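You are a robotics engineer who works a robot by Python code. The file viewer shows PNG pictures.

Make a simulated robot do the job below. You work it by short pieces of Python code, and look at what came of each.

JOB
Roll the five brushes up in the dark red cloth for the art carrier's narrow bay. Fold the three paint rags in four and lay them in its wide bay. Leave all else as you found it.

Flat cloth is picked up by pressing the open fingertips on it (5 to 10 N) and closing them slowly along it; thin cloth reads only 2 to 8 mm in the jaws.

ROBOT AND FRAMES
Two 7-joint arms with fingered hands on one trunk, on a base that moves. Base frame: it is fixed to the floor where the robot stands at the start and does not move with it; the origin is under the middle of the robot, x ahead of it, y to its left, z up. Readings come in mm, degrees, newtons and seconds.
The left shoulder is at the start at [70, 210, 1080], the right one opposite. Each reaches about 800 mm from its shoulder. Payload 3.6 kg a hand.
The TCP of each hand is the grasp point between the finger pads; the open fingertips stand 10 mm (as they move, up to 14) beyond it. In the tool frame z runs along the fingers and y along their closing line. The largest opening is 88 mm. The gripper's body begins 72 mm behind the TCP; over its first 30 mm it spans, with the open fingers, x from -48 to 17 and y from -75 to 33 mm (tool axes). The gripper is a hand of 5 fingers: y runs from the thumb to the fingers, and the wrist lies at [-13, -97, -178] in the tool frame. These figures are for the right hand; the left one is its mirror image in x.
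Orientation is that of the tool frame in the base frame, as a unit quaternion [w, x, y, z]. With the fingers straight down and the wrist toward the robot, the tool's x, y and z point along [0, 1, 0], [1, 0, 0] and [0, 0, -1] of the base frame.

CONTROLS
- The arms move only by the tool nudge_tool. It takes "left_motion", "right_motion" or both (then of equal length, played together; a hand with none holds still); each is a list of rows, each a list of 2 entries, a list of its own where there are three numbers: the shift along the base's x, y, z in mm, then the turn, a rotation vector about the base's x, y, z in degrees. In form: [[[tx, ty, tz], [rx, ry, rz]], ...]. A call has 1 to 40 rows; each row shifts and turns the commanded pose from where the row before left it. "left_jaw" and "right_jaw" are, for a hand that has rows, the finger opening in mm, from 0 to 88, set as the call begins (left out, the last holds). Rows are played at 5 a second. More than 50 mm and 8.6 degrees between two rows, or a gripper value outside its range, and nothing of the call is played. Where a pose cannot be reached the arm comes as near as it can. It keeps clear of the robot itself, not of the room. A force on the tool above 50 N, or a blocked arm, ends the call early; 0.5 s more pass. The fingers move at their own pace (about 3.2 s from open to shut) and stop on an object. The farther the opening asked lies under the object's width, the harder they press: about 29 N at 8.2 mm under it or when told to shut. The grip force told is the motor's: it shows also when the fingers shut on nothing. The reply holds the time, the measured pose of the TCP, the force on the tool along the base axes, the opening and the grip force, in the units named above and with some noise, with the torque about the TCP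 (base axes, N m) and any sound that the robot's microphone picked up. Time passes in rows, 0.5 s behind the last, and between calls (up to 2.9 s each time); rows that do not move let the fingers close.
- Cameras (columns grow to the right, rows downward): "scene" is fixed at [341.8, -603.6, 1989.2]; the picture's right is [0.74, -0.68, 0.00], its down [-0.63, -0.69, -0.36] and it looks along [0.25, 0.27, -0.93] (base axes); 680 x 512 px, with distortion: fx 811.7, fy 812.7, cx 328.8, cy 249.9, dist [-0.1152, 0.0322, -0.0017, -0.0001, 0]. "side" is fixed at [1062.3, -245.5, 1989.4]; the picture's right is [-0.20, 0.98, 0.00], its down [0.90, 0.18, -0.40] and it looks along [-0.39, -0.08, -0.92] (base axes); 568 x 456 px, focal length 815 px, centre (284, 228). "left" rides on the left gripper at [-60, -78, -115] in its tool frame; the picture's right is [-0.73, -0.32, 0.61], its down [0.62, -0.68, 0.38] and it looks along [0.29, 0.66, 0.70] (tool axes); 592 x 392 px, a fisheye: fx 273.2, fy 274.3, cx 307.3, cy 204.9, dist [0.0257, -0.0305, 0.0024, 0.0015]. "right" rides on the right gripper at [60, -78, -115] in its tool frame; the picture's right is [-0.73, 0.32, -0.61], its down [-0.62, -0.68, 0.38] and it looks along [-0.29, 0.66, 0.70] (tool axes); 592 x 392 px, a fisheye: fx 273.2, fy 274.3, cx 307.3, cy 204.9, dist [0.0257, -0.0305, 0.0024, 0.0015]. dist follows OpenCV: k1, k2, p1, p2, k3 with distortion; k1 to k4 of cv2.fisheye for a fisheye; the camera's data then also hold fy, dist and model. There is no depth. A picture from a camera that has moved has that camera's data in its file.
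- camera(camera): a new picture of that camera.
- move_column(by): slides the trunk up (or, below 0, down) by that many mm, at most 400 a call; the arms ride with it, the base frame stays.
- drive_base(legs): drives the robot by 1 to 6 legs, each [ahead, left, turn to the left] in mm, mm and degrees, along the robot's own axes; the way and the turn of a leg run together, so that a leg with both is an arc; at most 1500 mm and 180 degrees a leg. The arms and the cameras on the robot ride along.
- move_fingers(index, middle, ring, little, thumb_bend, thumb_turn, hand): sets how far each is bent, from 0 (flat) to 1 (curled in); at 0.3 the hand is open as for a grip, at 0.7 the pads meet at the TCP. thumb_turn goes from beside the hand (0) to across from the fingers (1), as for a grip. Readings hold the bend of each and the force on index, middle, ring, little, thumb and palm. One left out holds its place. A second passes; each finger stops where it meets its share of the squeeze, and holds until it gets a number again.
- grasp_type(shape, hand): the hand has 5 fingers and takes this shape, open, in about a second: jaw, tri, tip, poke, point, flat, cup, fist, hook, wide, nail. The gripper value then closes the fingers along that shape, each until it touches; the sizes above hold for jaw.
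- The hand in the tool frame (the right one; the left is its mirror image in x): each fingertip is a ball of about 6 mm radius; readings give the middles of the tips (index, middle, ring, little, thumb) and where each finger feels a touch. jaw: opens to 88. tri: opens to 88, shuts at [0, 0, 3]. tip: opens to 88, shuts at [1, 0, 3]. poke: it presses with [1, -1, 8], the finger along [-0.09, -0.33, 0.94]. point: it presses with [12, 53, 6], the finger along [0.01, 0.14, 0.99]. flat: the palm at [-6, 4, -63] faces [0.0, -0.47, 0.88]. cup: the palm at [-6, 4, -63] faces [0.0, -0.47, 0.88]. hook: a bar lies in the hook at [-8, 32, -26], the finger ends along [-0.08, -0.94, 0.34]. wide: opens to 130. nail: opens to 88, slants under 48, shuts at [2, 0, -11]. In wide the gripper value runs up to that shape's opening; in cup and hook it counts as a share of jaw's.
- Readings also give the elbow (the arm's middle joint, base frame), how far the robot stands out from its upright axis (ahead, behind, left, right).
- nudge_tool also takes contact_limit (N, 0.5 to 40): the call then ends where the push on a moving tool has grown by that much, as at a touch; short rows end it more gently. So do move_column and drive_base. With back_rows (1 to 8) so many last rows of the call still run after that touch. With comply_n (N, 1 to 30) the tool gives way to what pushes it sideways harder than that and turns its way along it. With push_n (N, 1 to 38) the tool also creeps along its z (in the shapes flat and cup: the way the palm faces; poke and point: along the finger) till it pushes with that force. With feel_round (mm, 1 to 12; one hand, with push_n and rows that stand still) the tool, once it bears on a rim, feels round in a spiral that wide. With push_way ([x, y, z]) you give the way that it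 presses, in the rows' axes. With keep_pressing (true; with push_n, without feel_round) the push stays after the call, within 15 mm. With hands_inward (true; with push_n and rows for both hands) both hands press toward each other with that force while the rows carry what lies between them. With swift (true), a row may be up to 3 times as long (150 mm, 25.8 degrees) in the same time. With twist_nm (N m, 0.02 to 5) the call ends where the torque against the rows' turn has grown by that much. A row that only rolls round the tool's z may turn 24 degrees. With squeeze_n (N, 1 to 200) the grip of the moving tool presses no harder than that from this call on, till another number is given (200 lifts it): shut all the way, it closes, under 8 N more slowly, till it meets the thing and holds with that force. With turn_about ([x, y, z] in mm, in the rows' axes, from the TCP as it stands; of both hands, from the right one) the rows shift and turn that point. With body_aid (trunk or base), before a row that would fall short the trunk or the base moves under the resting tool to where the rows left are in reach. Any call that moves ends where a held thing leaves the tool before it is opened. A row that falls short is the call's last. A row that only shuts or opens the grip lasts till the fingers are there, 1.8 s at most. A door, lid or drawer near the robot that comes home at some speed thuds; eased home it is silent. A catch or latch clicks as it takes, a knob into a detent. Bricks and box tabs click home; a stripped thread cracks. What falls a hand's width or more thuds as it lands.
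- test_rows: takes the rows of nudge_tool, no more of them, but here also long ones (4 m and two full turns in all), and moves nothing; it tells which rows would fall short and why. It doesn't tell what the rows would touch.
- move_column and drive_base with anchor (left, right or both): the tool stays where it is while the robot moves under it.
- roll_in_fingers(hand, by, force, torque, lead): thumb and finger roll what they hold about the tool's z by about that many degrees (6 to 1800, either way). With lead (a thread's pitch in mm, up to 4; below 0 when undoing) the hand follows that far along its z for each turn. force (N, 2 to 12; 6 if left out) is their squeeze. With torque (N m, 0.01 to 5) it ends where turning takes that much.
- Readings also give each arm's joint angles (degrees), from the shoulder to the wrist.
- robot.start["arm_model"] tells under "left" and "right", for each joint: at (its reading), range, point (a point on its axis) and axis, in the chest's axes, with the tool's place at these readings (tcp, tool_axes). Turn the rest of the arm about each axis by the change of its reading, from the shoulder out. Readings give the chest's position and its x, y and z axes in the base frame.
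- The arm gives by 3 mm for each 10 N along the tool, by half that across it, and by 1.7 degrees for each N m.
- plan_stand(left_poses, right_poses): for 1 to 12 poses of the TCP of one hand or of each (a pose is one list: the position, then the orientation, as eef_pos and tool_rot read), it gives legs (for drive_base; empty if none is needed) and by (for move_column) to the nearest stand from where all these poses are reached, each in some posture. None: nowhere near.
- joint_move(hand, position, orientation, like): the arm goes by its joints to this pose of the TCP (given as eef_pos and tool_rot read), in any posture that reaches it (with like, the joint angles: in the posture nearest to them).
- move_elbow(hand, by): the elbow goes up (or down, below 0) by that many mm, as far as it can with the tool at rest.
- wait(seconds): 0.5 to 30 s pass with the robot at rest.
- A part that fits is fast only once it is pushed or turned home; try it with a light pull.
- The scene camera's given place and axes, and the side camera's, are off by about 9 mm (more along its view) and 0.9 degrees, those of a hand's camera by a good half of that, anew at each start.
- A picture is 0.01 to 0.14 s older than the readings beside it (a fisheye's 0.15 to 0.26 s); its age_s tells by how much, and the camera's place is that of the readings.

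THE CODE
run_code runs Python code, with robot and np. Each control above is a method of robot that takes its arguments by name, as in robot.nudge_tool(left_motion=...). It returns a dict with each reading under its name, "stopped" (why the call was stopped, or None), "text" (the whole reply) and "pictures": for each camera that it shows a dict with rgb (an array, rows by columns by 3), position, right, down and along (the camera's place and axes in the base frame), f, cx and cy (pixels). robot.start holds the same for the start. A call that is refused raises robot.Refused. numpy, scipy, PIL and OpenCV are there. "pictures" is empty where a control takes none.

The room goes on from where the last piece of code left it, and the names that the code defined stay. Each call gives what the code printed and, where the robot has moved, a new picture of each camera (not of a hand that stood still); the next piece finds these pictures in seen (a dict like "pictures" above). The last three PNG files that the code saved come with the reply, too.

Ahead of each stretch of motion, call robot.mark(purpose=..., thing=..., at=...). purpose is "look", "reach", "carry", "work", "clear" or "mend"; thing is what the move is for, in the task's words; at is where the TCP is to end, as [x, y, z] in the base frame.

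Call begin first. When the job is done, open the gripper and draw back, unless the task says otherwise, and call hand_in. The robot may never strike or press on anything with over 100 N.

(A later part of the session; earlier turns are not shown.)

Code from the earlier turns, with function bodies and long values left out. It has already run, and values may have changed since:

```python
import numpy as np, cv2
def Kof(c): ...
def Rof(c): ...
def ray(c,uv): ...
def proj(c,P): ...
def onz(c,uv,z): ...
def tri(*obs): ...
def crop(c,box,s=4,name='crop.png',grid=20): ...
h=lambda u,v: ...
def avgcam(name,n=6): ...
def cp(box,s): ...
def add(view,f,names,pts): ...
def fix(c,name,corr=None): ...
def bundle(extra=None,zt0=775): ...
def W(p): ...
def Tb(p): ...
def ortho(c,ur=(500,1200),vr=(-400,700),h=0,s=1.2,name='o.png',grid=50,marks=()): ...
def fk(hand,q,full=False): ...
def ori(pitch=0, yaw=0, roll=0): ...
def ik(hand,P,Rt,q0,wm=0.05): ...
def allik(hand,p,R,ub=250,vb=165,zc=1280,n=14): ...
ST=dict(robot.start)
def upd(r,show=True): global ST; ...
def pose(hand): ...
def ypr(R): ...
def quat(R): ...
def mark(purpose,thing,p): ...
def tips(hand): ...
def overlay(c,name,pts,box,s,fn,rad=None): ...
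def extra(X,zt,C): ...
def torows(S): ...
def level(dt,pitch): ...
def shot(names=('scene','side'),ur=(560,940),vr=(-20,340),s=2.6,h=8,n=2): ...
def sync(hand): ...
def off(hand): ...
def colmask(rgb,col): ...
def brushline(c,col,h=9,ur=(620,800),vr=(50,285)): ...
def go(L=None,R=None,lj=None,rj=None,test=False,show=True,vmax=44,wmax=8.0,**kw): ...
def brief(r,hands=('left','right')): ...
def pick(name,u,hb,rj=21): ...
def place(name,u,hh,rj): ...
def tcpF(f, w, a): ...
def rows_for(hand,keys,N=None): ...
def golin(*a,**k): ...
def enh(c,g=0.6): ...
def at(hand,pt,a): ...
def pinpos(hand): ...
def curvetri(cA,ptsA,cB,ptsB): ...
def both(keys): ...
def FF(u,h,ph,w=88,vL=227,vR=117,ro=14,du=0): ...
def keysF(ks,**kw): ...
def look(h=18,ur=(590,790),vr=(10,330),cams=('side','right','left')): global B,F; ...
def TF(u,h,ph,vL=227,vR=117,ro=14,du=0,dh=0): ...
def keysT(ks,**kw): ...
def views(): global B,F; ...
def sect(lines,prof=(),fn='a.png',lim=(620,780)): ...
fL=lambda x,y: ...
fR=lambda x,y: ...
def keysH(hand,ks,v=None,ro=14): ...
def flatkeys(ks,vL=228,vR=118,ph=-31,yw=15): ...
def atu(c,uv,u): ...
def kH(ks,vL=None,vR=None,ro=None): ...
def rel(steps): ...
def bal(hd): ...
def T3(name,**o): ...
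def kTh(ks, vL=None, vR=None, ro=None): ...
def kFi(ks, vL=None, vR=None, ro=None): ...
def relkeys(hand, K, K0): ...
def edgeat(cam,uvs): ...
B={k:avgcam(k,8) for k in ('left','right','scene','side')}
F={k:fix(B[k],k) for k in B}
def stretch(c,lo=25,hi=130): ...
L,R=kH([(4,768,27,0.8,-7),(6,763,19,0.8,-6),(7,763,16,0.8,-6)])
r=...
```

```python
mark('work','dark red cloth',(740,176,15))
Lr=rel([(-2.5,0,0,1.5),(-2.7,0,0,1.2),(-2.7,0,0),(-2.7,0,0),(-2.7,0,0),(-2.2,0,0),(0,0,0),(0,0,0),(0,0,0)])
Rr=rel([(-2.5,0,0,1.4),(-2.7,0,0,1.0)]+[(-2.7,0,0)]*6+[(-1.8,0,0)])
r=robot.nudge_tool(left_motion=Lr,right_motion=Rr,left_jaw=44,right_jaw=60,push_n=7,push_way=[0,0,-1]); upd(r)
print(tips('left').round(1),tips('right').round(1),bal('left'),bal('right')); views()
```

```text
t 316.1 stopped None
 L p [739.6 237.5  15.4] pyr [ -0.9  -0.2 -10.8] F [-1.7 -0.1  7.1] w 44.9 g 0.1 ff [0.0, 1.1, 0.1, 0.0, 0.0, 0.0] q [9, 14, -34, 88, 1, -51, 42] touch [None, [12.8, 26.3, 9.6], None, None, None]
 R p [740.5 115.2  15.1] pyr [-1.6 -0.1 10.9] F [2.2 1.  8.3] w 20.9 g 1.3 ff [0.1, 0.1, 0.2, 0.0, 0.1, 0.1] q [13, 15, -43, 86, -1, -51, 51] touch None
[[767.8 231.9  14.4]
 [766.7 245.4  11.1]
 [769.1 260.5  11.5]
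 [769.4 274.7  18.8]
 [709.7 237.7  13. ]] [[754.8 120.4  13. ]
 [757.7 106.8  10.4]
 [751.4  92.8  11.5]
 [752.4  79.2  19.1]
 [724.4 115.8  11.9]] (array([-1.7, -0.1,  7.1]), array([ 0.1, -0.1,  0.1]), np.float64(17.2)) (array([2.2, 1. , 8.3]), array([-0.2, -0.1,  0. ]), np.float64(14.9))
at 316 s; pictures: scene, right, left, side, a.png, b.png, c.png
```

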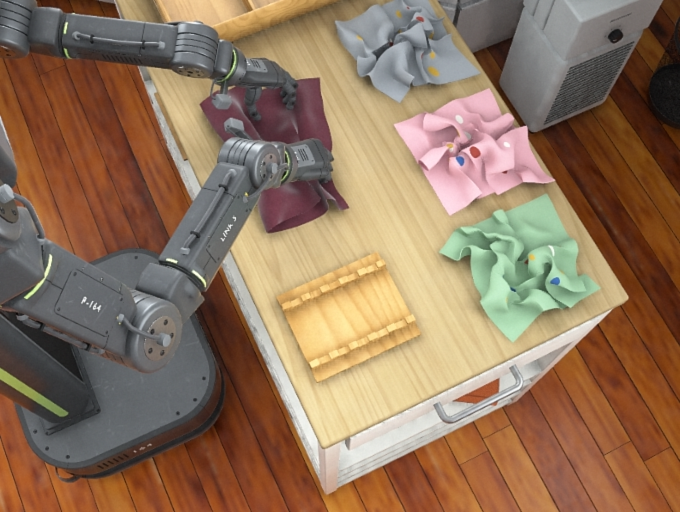

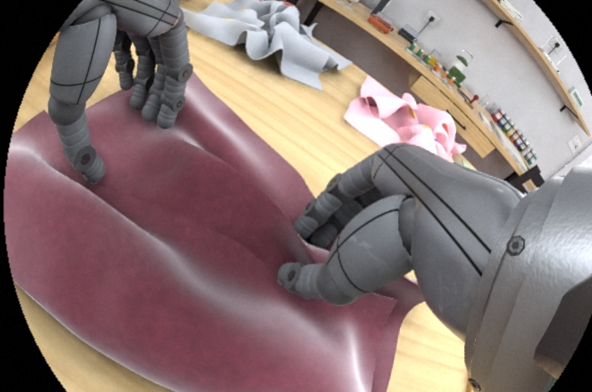

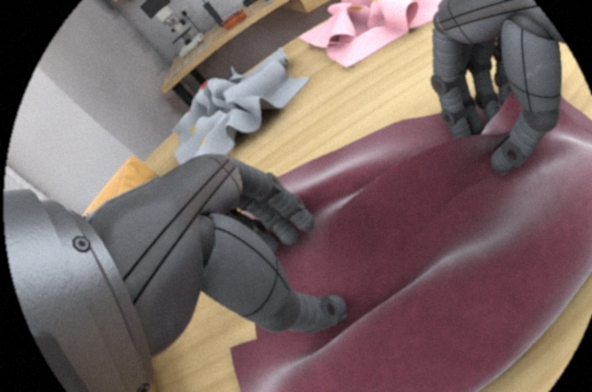

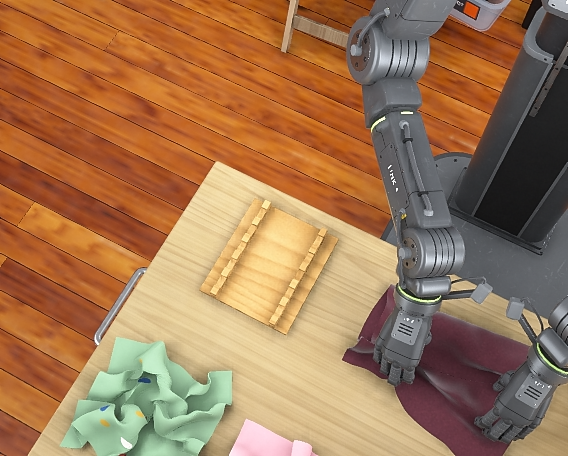

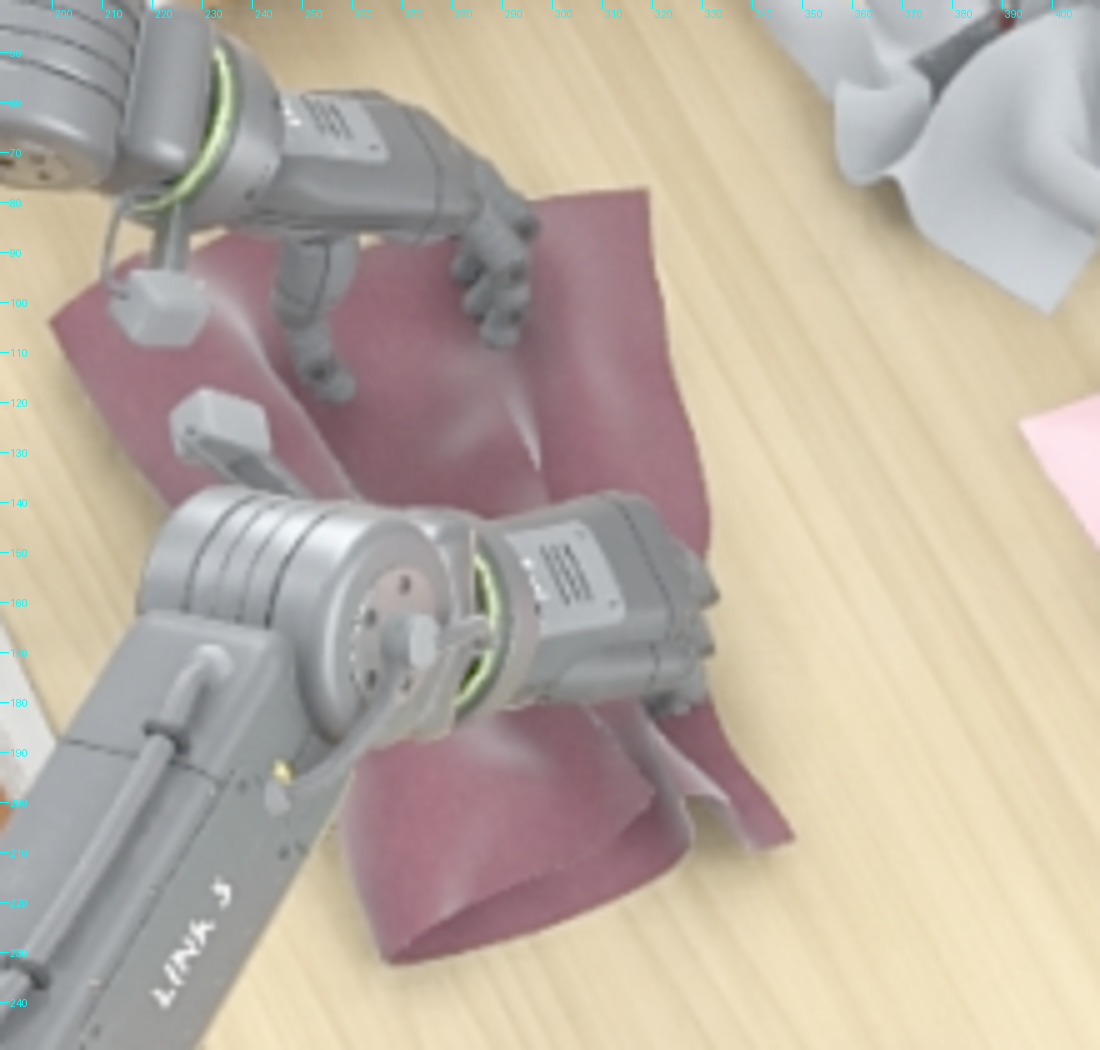

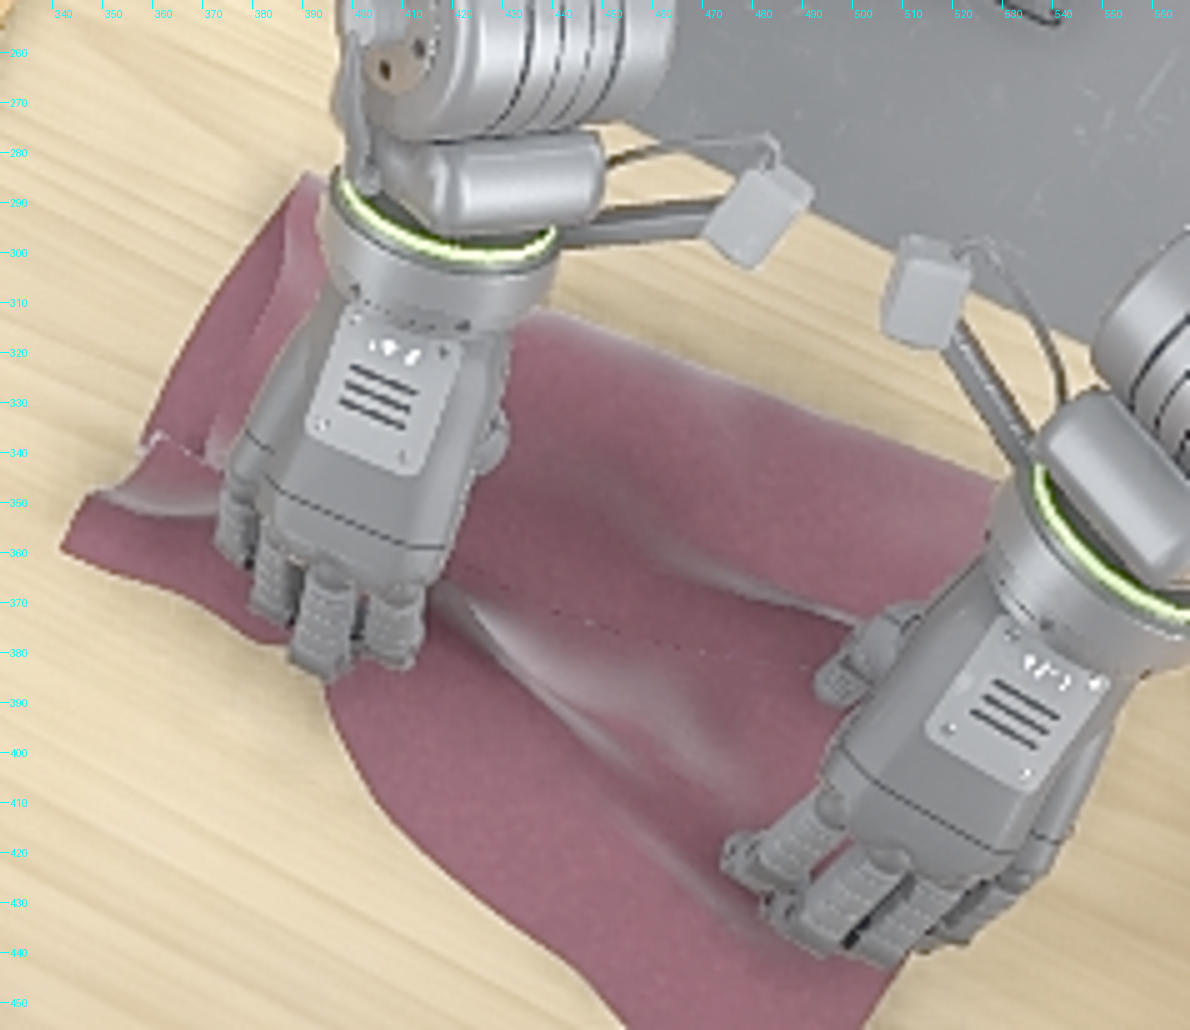

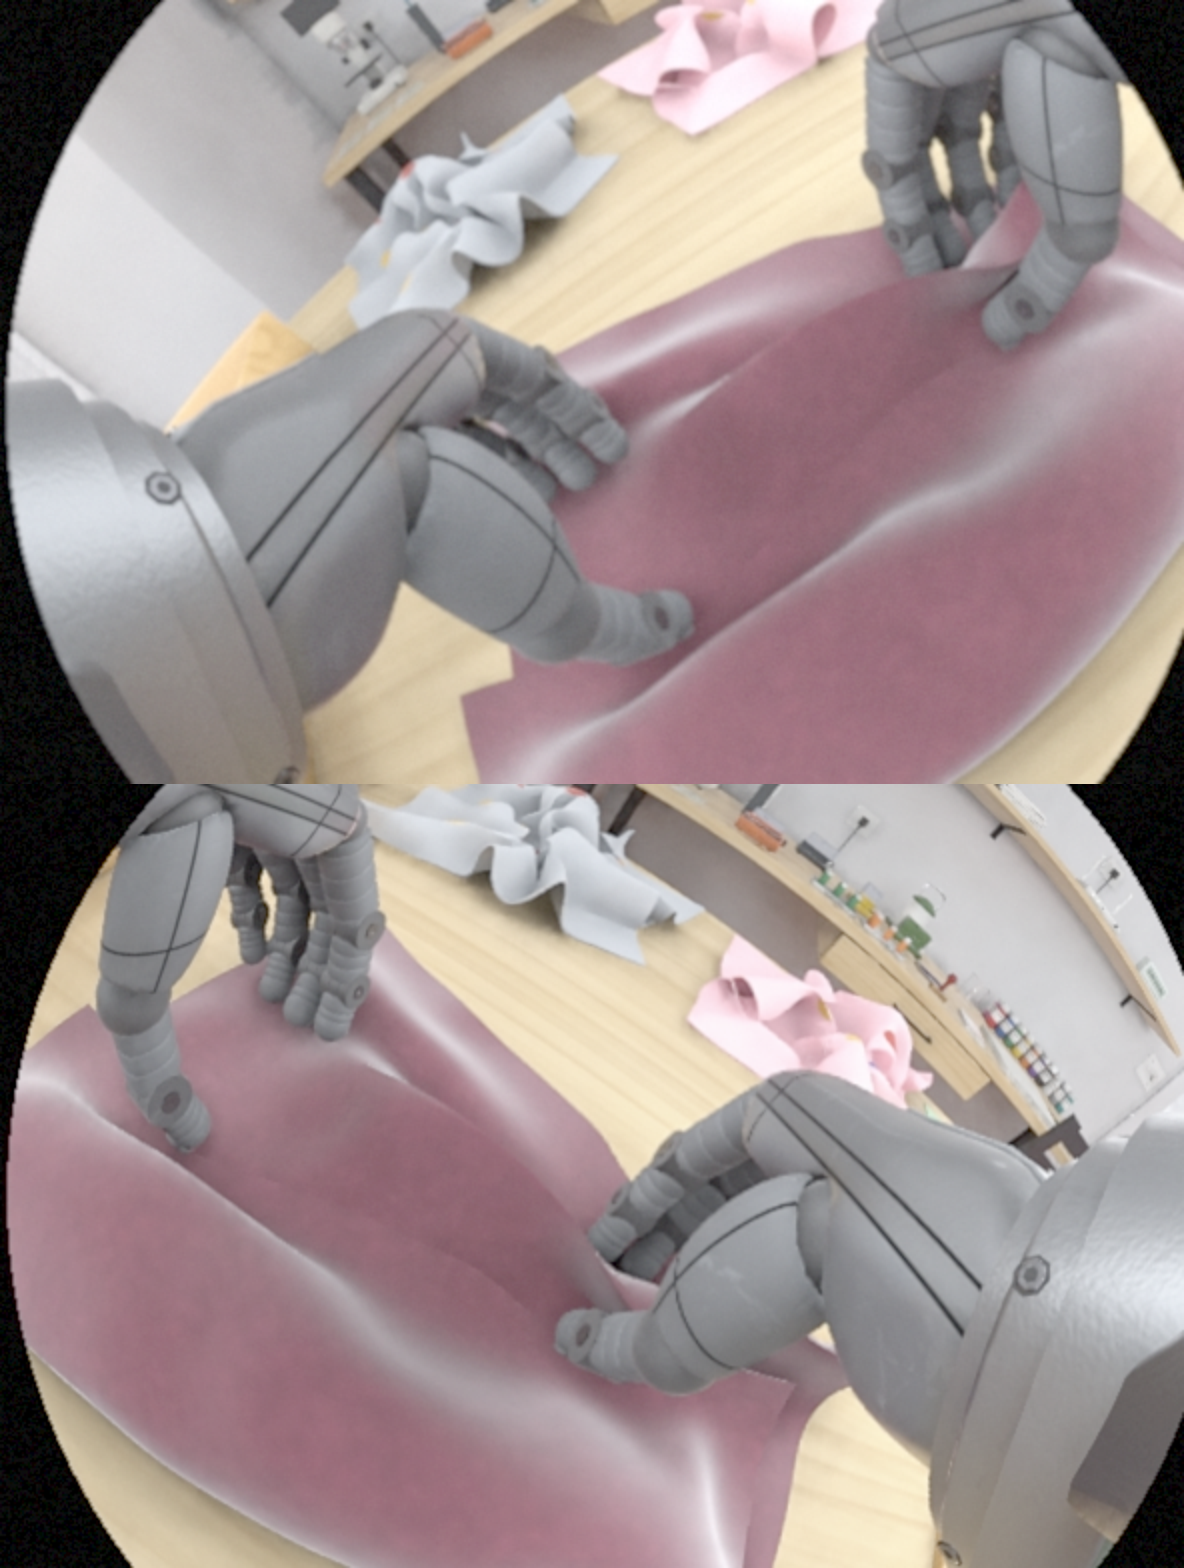

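```python
print(r['text'][:3000])
ortho(stretch(F['side'],35,120),(600,880),(0,330),8,3,'a.png',25)
ortho(stretch(F['left'],35,120),(600,880),(0,330),8,3,'b.png',25)
ortho(stretch(F['scene'],35,120),(600,880),(0,330),8,3,'c.png',25)
```

```text
t: 316.1
left_eef_pos: [776.8, 6.8, 811.4]
left_tool_rot: [0.062, 0.803, 0.588, -0.071]
left_contact_force: [-1.7, 0.4, 7.1]
left_moment: [0.07, -0.15, 0.06]
left_gripper_width: 44.9
left_gripper_force: 0.1
left_shape: jaw
left_bend: [0.5, 0.51, 0.49, 0.5, 0.49, 1.0]
left_finger forces: [0.0, 1.1, 0.1, 0.0, 0.0, 0.0]
left_fingertips: [[-5.1, 28.2, 2.5], [8.7, 27.0, 3.2], [23.5, 29.3, 0.0], [36.1, 29.7, -9.9], [0.5, -30.0, 1.9]]
left_touch: [-, [12.8, 26.3, 9.6], -, -, -]
left_joint angles: [8.8, 13.9, -34.1, 88.0, 1.3, -50.9, 41.5]
left_elbow: [502.0, 296.0, 1022.0]
right_eef_pos: [741.3, -110.2, 811.1]
right_tool_rot: [-0.045, 0.801, 0.59, 0.085]
right_contact_force: [2.4, 0.3, 8.3]
right_moment: [-0.19, -0.07, 0.0]
right_gripper_width: 20.9
right_gripper_force: 1.3
right_shape: jaw
right_bend: [0.63, 0.6, 0.66, 0.65, 0.61, 1.0]
right_finger forces: [0.1, 0.1, 0.2, 0.0, 0.1, 0.1]
right_fingertips: [[4.6, 14.2, 3.4], [-9.2, 17.0, 3.5], [-22.7, 10.8, -0.4], [-34.7, 12.0, -10.4], [0.0, -16.2, 2.8]]
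right_joint angles: [13.2, 15.0, -42.7, 86.1, -1.2, -51.1, 51.3]
right_elbow: [359.0, -224.0, 1028.0]
left joints allow a turn about the tool's z of: [50.0, -50.0]
right joints allow a turn about the tool's z of: [50.0, -50.0]
trunk travel left (down, up): [-853.0, 87.0]
robot x, y, heading: [289.2, 80.9, -17.3]
stands out: [540.0, 270.0, 340.0, 340.0]
chest position: [288.5, 82.3, 1316.5]
chest axes: [[0.9543, -0.2988, -0.0002], [0.2988, 0.9543, -0.0001], [0.0003, 0.0001, 1.0]]
at 316 s; pictures: a.png, b.png, c.png
```

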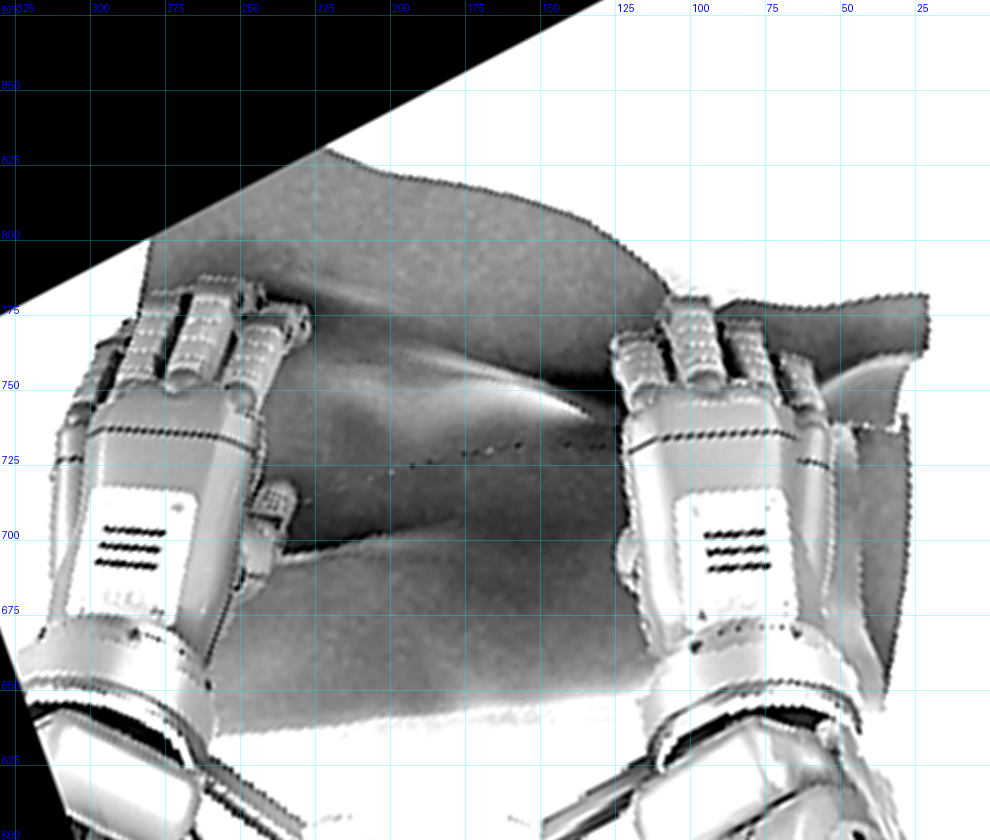

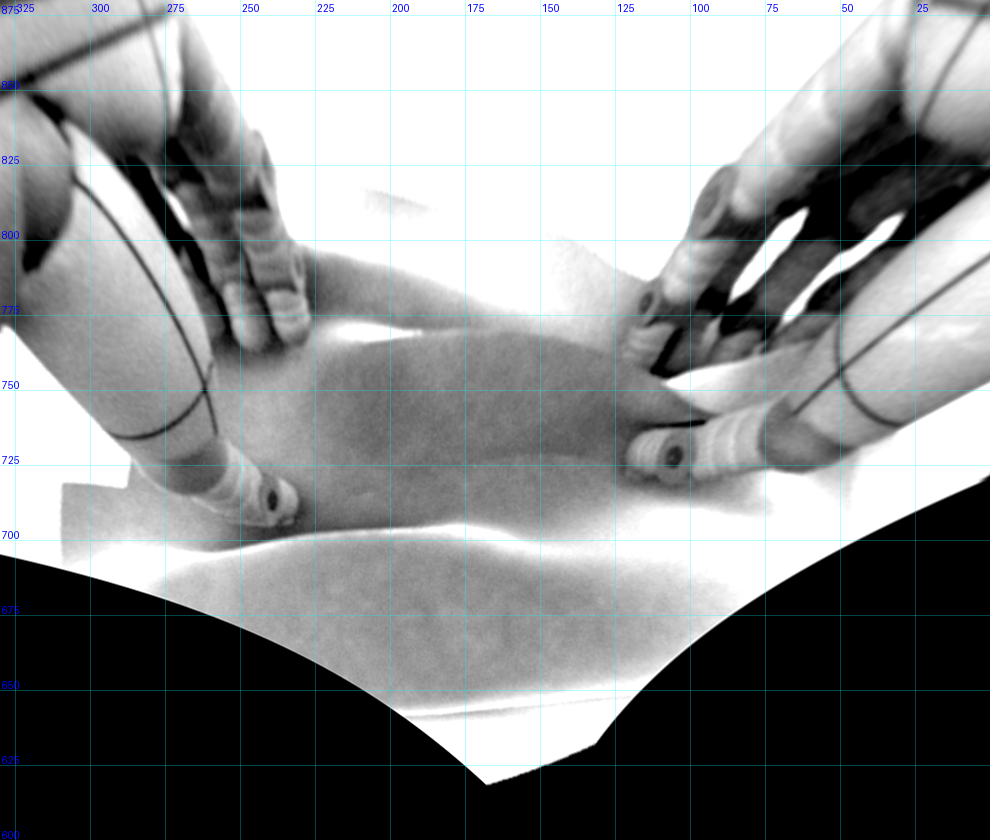

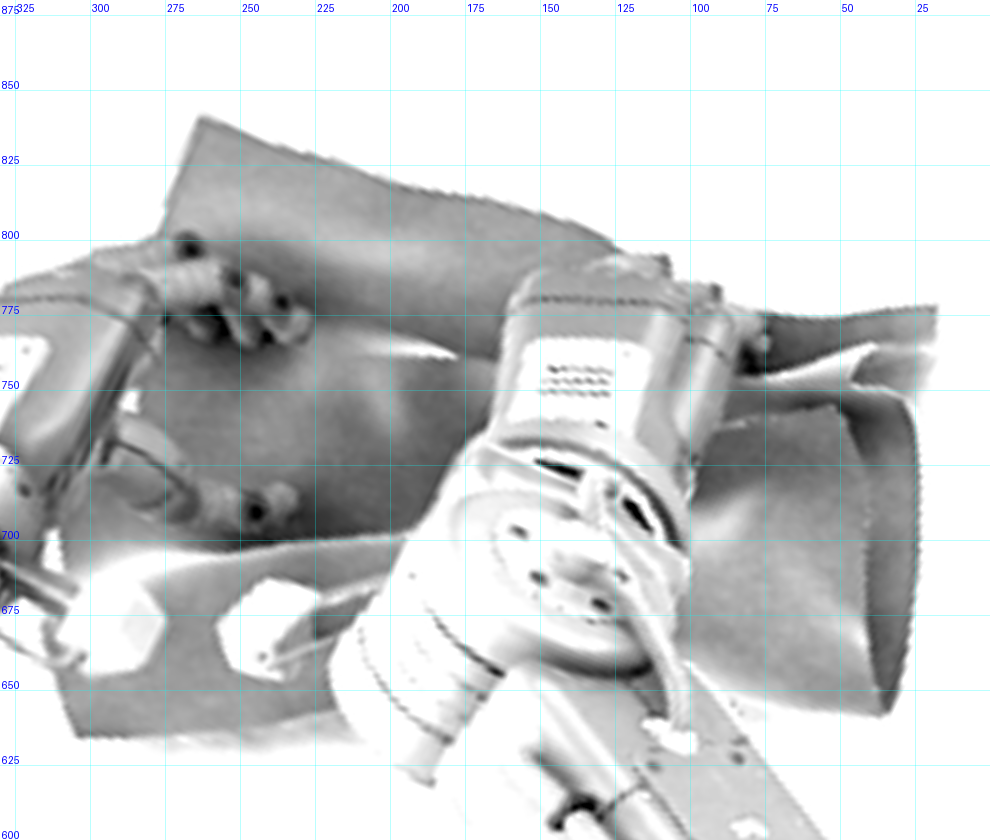

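```python
mark('mend','dark red cloth',(765,115,15))
Rr=rel([(2.5,0,0.3,0.6),(2.7,0,0)]+[(2.7,0,0)]*7+[(0,0,0)])
r=robot.nudge_tool(right_motion=Rr,right_jaw=70,push_n=5,push_way=[0,0,-1]); upd(r)
print(tips('left').round(1),tips('right').round(1),bal('left'),bal('right')); views()
```

```text
t 319.1 stopped None
 L p [740.  237.5  15.7] pyr [ -1.   -0.1 -10.8] F [-1.8 -0.5  7.6] w 44.4 g 0.1 ff [0.1, 1.3, 0.1, 0.0, 0.1, 0.1] q [9, 14, -34, 88, 1, -51, 42] touch [None, [12.8, 26.2, 10.3], None, None, None]
 R p [763.3 115.3  15.7] pyr [-0.7 -0.1 11. ] F [-0.8  0.6  4.7] w 60.0 g 1.2 ff [0.0, 0.2, 0.0, 0.0, 0.0, 0.1] q [17, 14, -42, 81, 2, -50, 49] touch None
[[768.2 232.   14.7]
 [767.6 246.1  11.3]
 [769.6 259.8  11.6]
 [769.7 274.8  19.2]
 [711.2 236.8  13.1]] [[797.  120.6  13.1]
 [801.  106.5  11.4]
 [795.7  92.6  12.2]
 [795.4  77.9  19.6]
 [730.  116.5  11.9]] (array([-1.8, -0.5,  7.6]), array([ 0.1, -0.2,  0.1]), np.float64(24.1)) (array([-0.8,  0.6,  4.7]), array([-0.1, -0.3, -0. ]), np.float64(56.2))
at 319 s; pictures: scene, right, side, a.png, b.png, c.png
```

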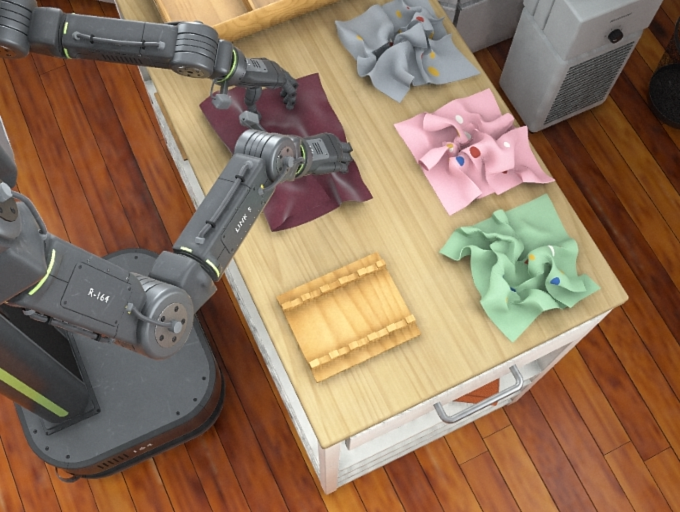

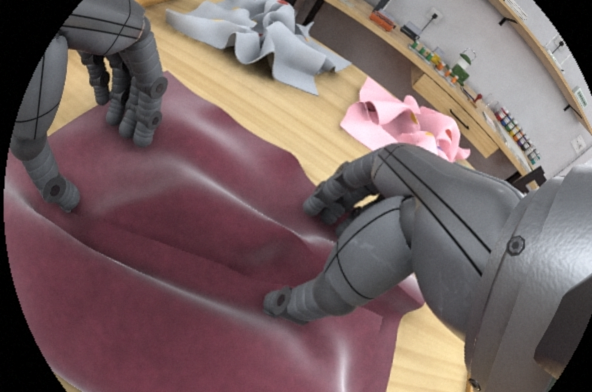

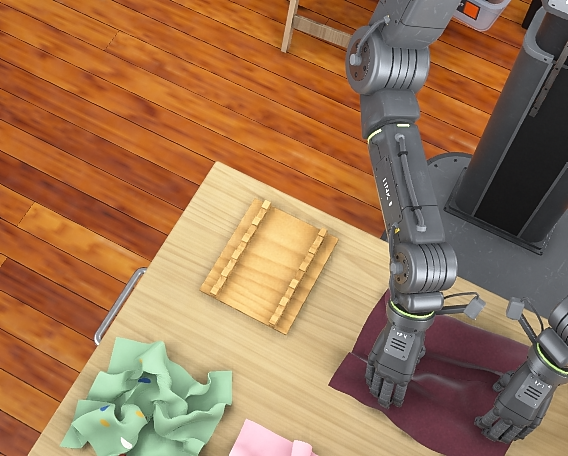

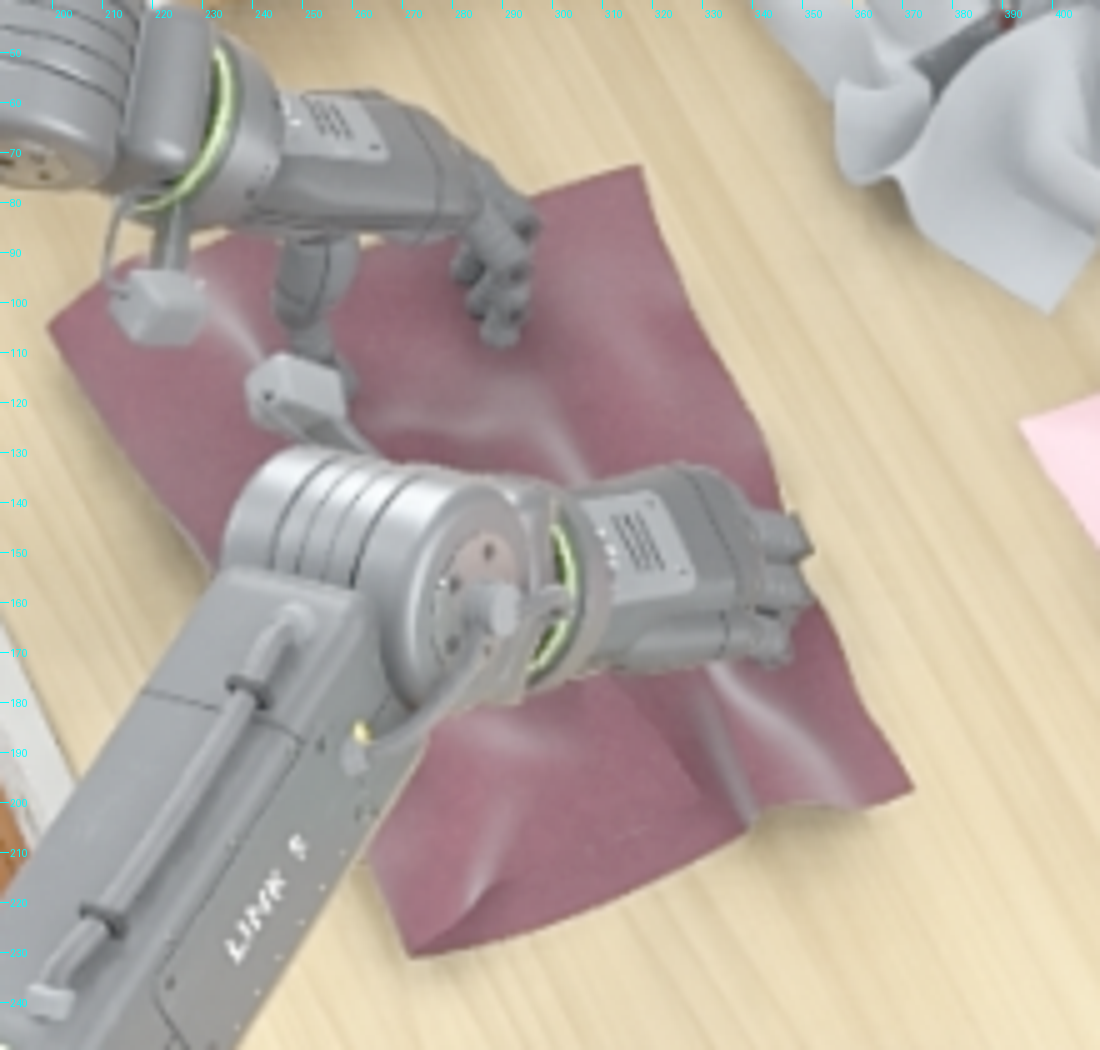

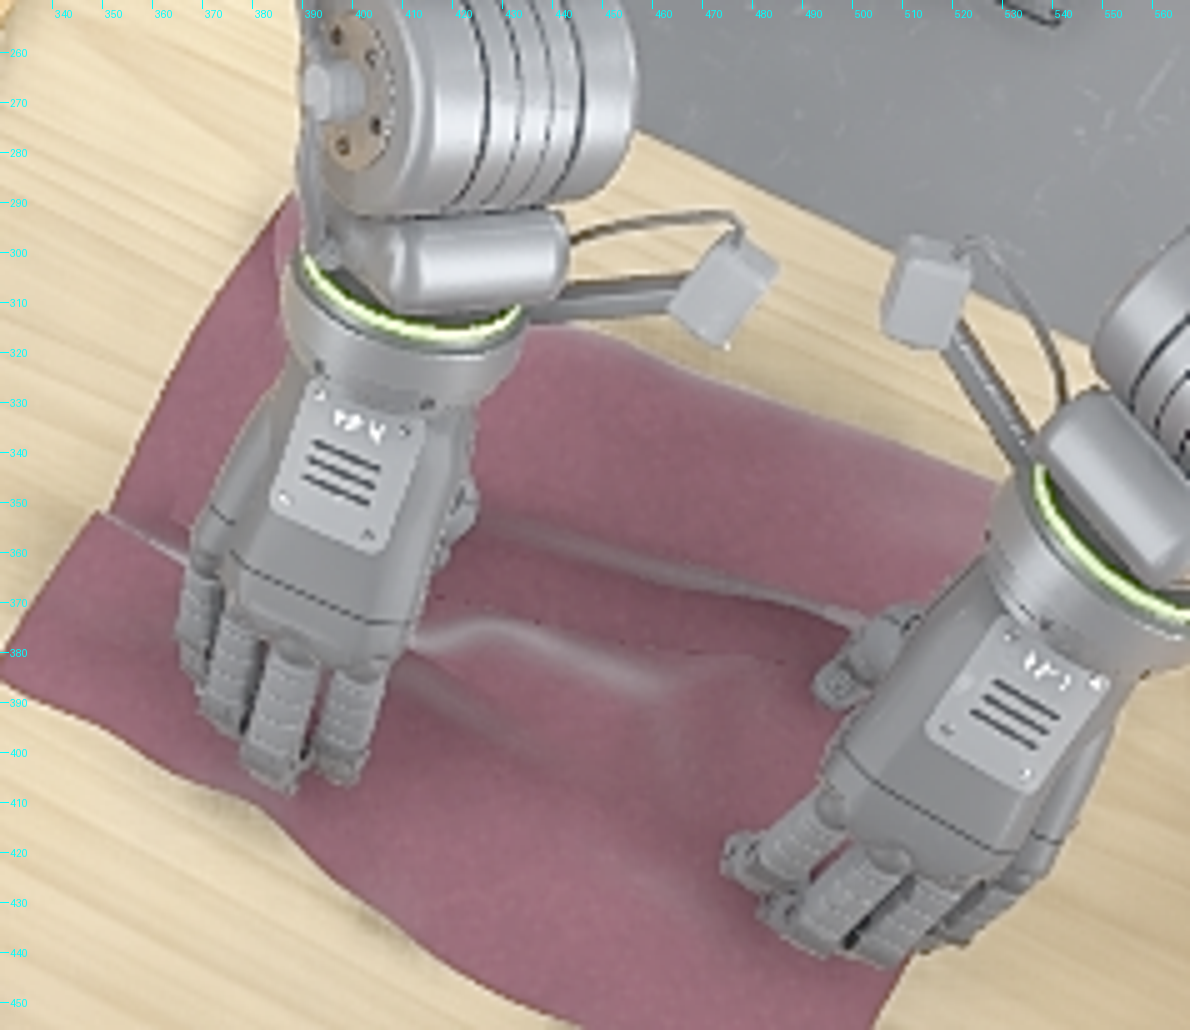

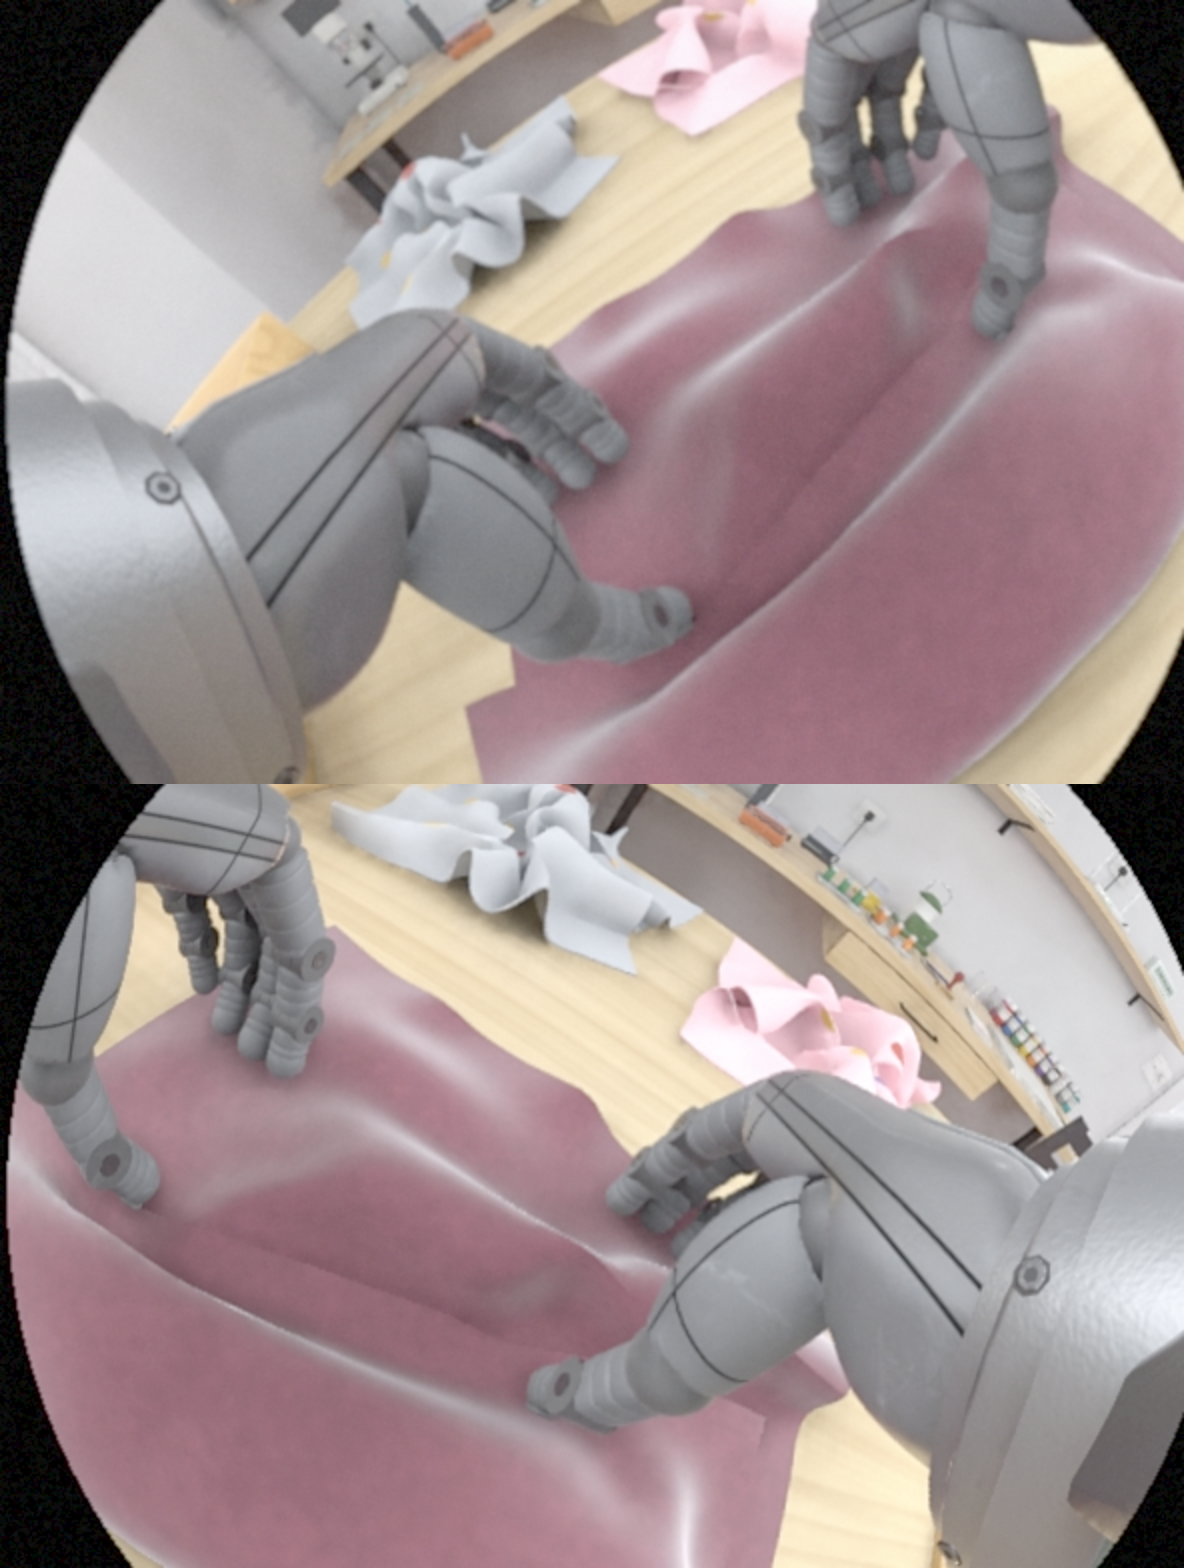

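```python
print([l for l in r['text'].split('\n') if l.startswith('right_') or not l.startswith('left_')])
ortho(stretch(F['side'],35,120),(600,880),(0,330),8,3,'a.png',25)
ortho(stretch(F['left'],35,120),(600,880),(0,330),8,3,'b.png',25)
ortho(stretch(F['scene'],35,120),(600,880),(0,330),8,3,'c.png',25)
Fx=F
T3('ridge R end',scene=(342,201),side=(349,352),right=(422,304))
T3('ridge mid kink',left=(445,117),right=(300,236))
```

```text
['t: 319.1', 'right_eef_pos: [763.1, -116.9, 811.7]', 'right_tool_rot: [-0.052, 0.802, 0.59, 0.081]', 'right_contact_force: [-0.6, 0.8, 4.7]', 'right_moment: [-0.15, -0.23, -0.03]', 'right_gripper_width: 60.0', 'right_gripper_force: 1.2', 'right_shape: jaw', 'right_bend: [0.45, 0.41, 0.47, 0.48, 0.43, 0.99]', 'right_finger forces: [0.0, 0.2, 0.0, 0.0, 0.0, 0.1]', 'right_fingertips: [[4.7, 33.6, 4.0], [-9.5, 37.6, 3.0], [-23.0, 32.3, -0.5], [-36.0, 32.2, -10.6], [0.5, -33.4, 3.6]]', 'right_joint angles: [17.1, 13.5, -42.4, 81.0, 2.0, -50.5, 49.1]', 'right_elbow: [381.0, -222.0, 1033.0]', "right joints allow a turn about the tool's z of: [50.0, -40.0]", 'trunk travel left (down, up): [-853.0, 87.0]', 'robot x, y, heading: [289.3, 80.9, -17.3]', 'stands out: [570.0, 270.0, 340.0, 340.0]', 'chest position: [288.5, 82.2, 1316.5]', 'chest axes: [[0.9543, -0.2987, -0.0003], [0.2987, 0.9543, -0.0001], [0.0003, 0.0, 1.0]]']
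ridge R end [768.1  26.   24.4] [0.1, 0.4, 0.4]
ridge mid kink [769.2 120.3  18.2] [1.1, 1.1]
at 319 s; pictures: a.png, b.png, c.png
```

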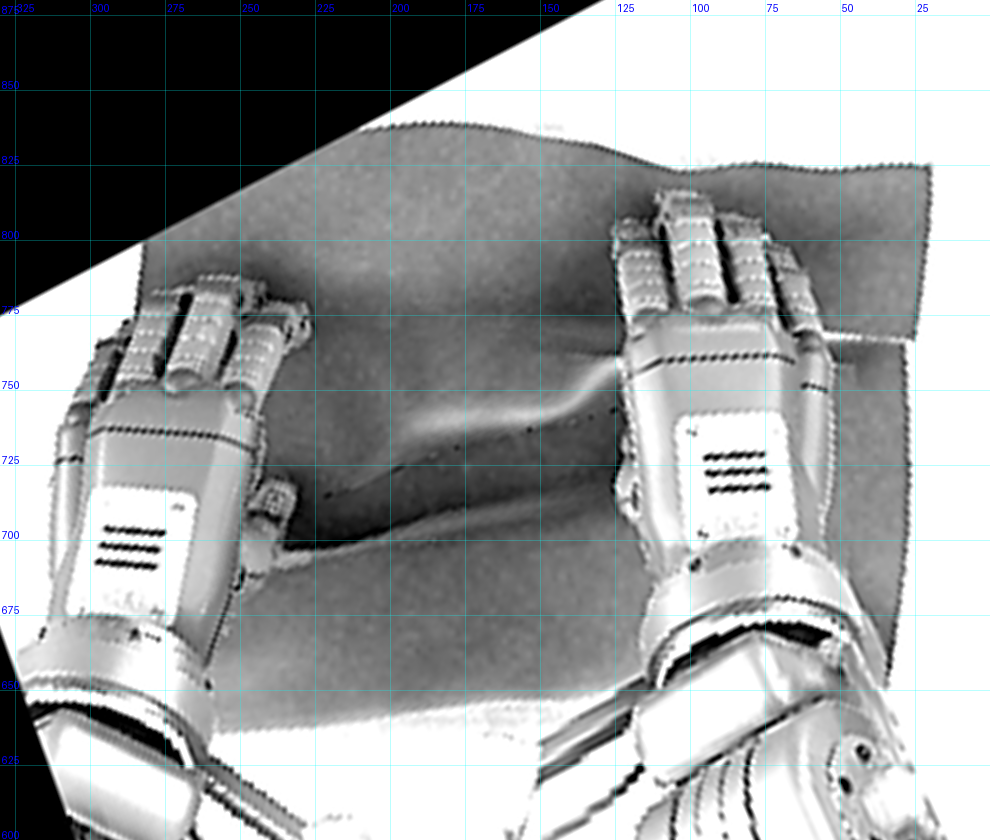

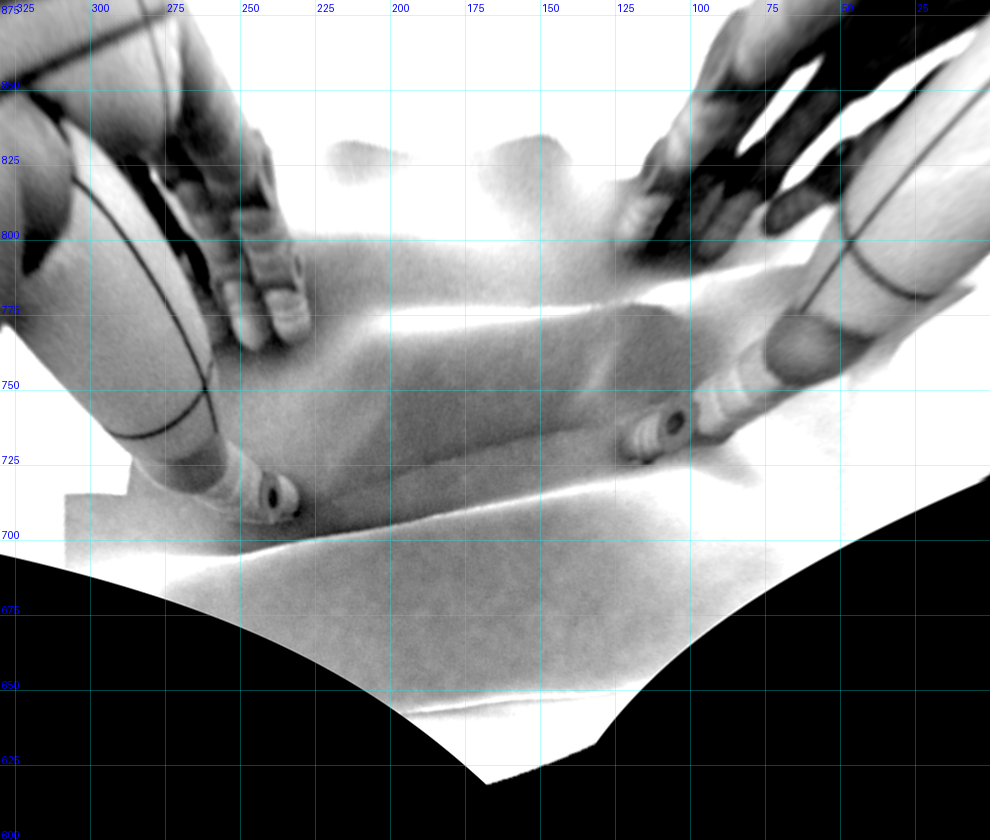

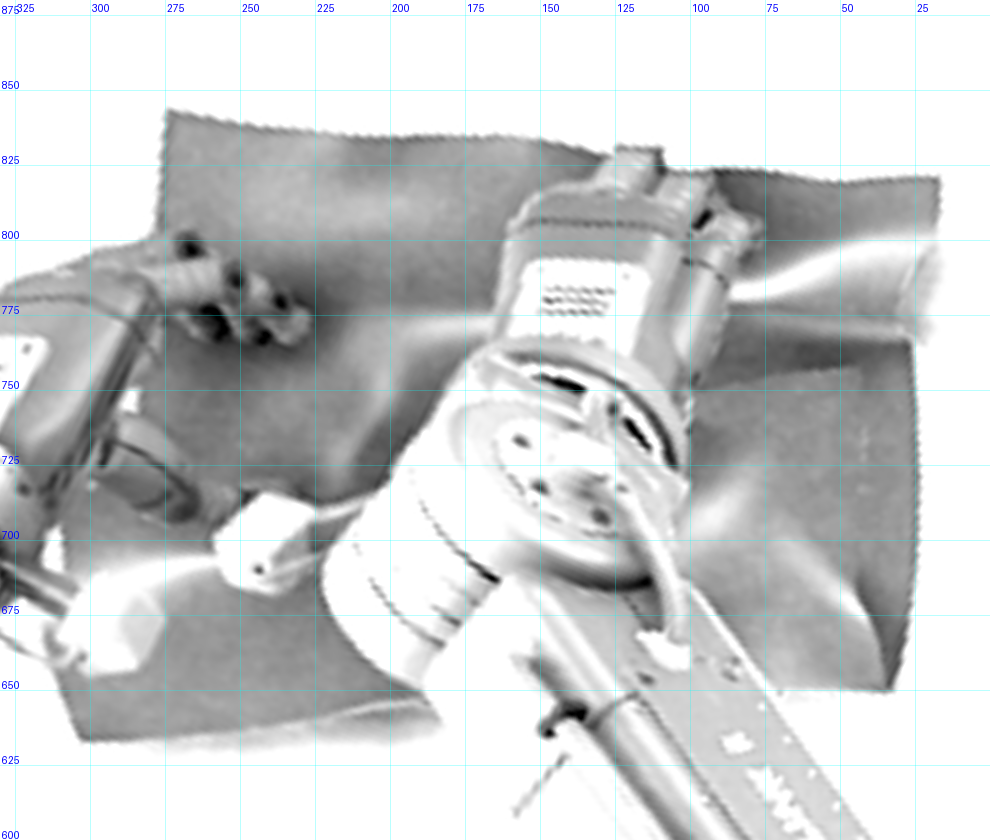

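```python
mark('work','dark red cloth',(763,115,15))
r=robot.move_fingers(hand='right',thumb_bend=0.26); upd(r)
print(ST['right_bend'],tips('right').round(1),bal('right')); views()
```

```text
t 320.2 stopped None
 L p [740.1 237.2  16.1] pyr [ -1.1  -0.2 -10.8] F [-1.6 -0.7  8.4] w 43.9 g 0.0 ff [0.0, 1.6, 0.1, 0.0, 0.0, 0.1] q [9, 14, -34, 88, 1, -51, 42] touch [None, [13.0, 26.5, 10.5], None, None, None]
 R p [763.5 115.2  15.7] pyr [-0.8 -0.1 11. ] F [-0.4  0.6  4.7] w 71.3 g 0.2 ff [0.0, 0.2, 0.0, 0.0, 0.0, 0.0] q [17, 14, -42, 81, 2, -50, 49] touch None
[0.45, 0.41, 0.47, 0.48, 0.33, 0.99] [[796.6 120.3  12.8]
 [801.1 106.4  11.5]
 [794.4  92.9  11.6]
 [795.9  77.7  20.7]
 [711.  112.7  14.6]] (array([-0.4,  0.6,  4.7]), array([-0. , -0.3,  0. ]), np.float64(56.3))
at 320 s; pictures: scene, right, side, a.png, b.png, c.png
```

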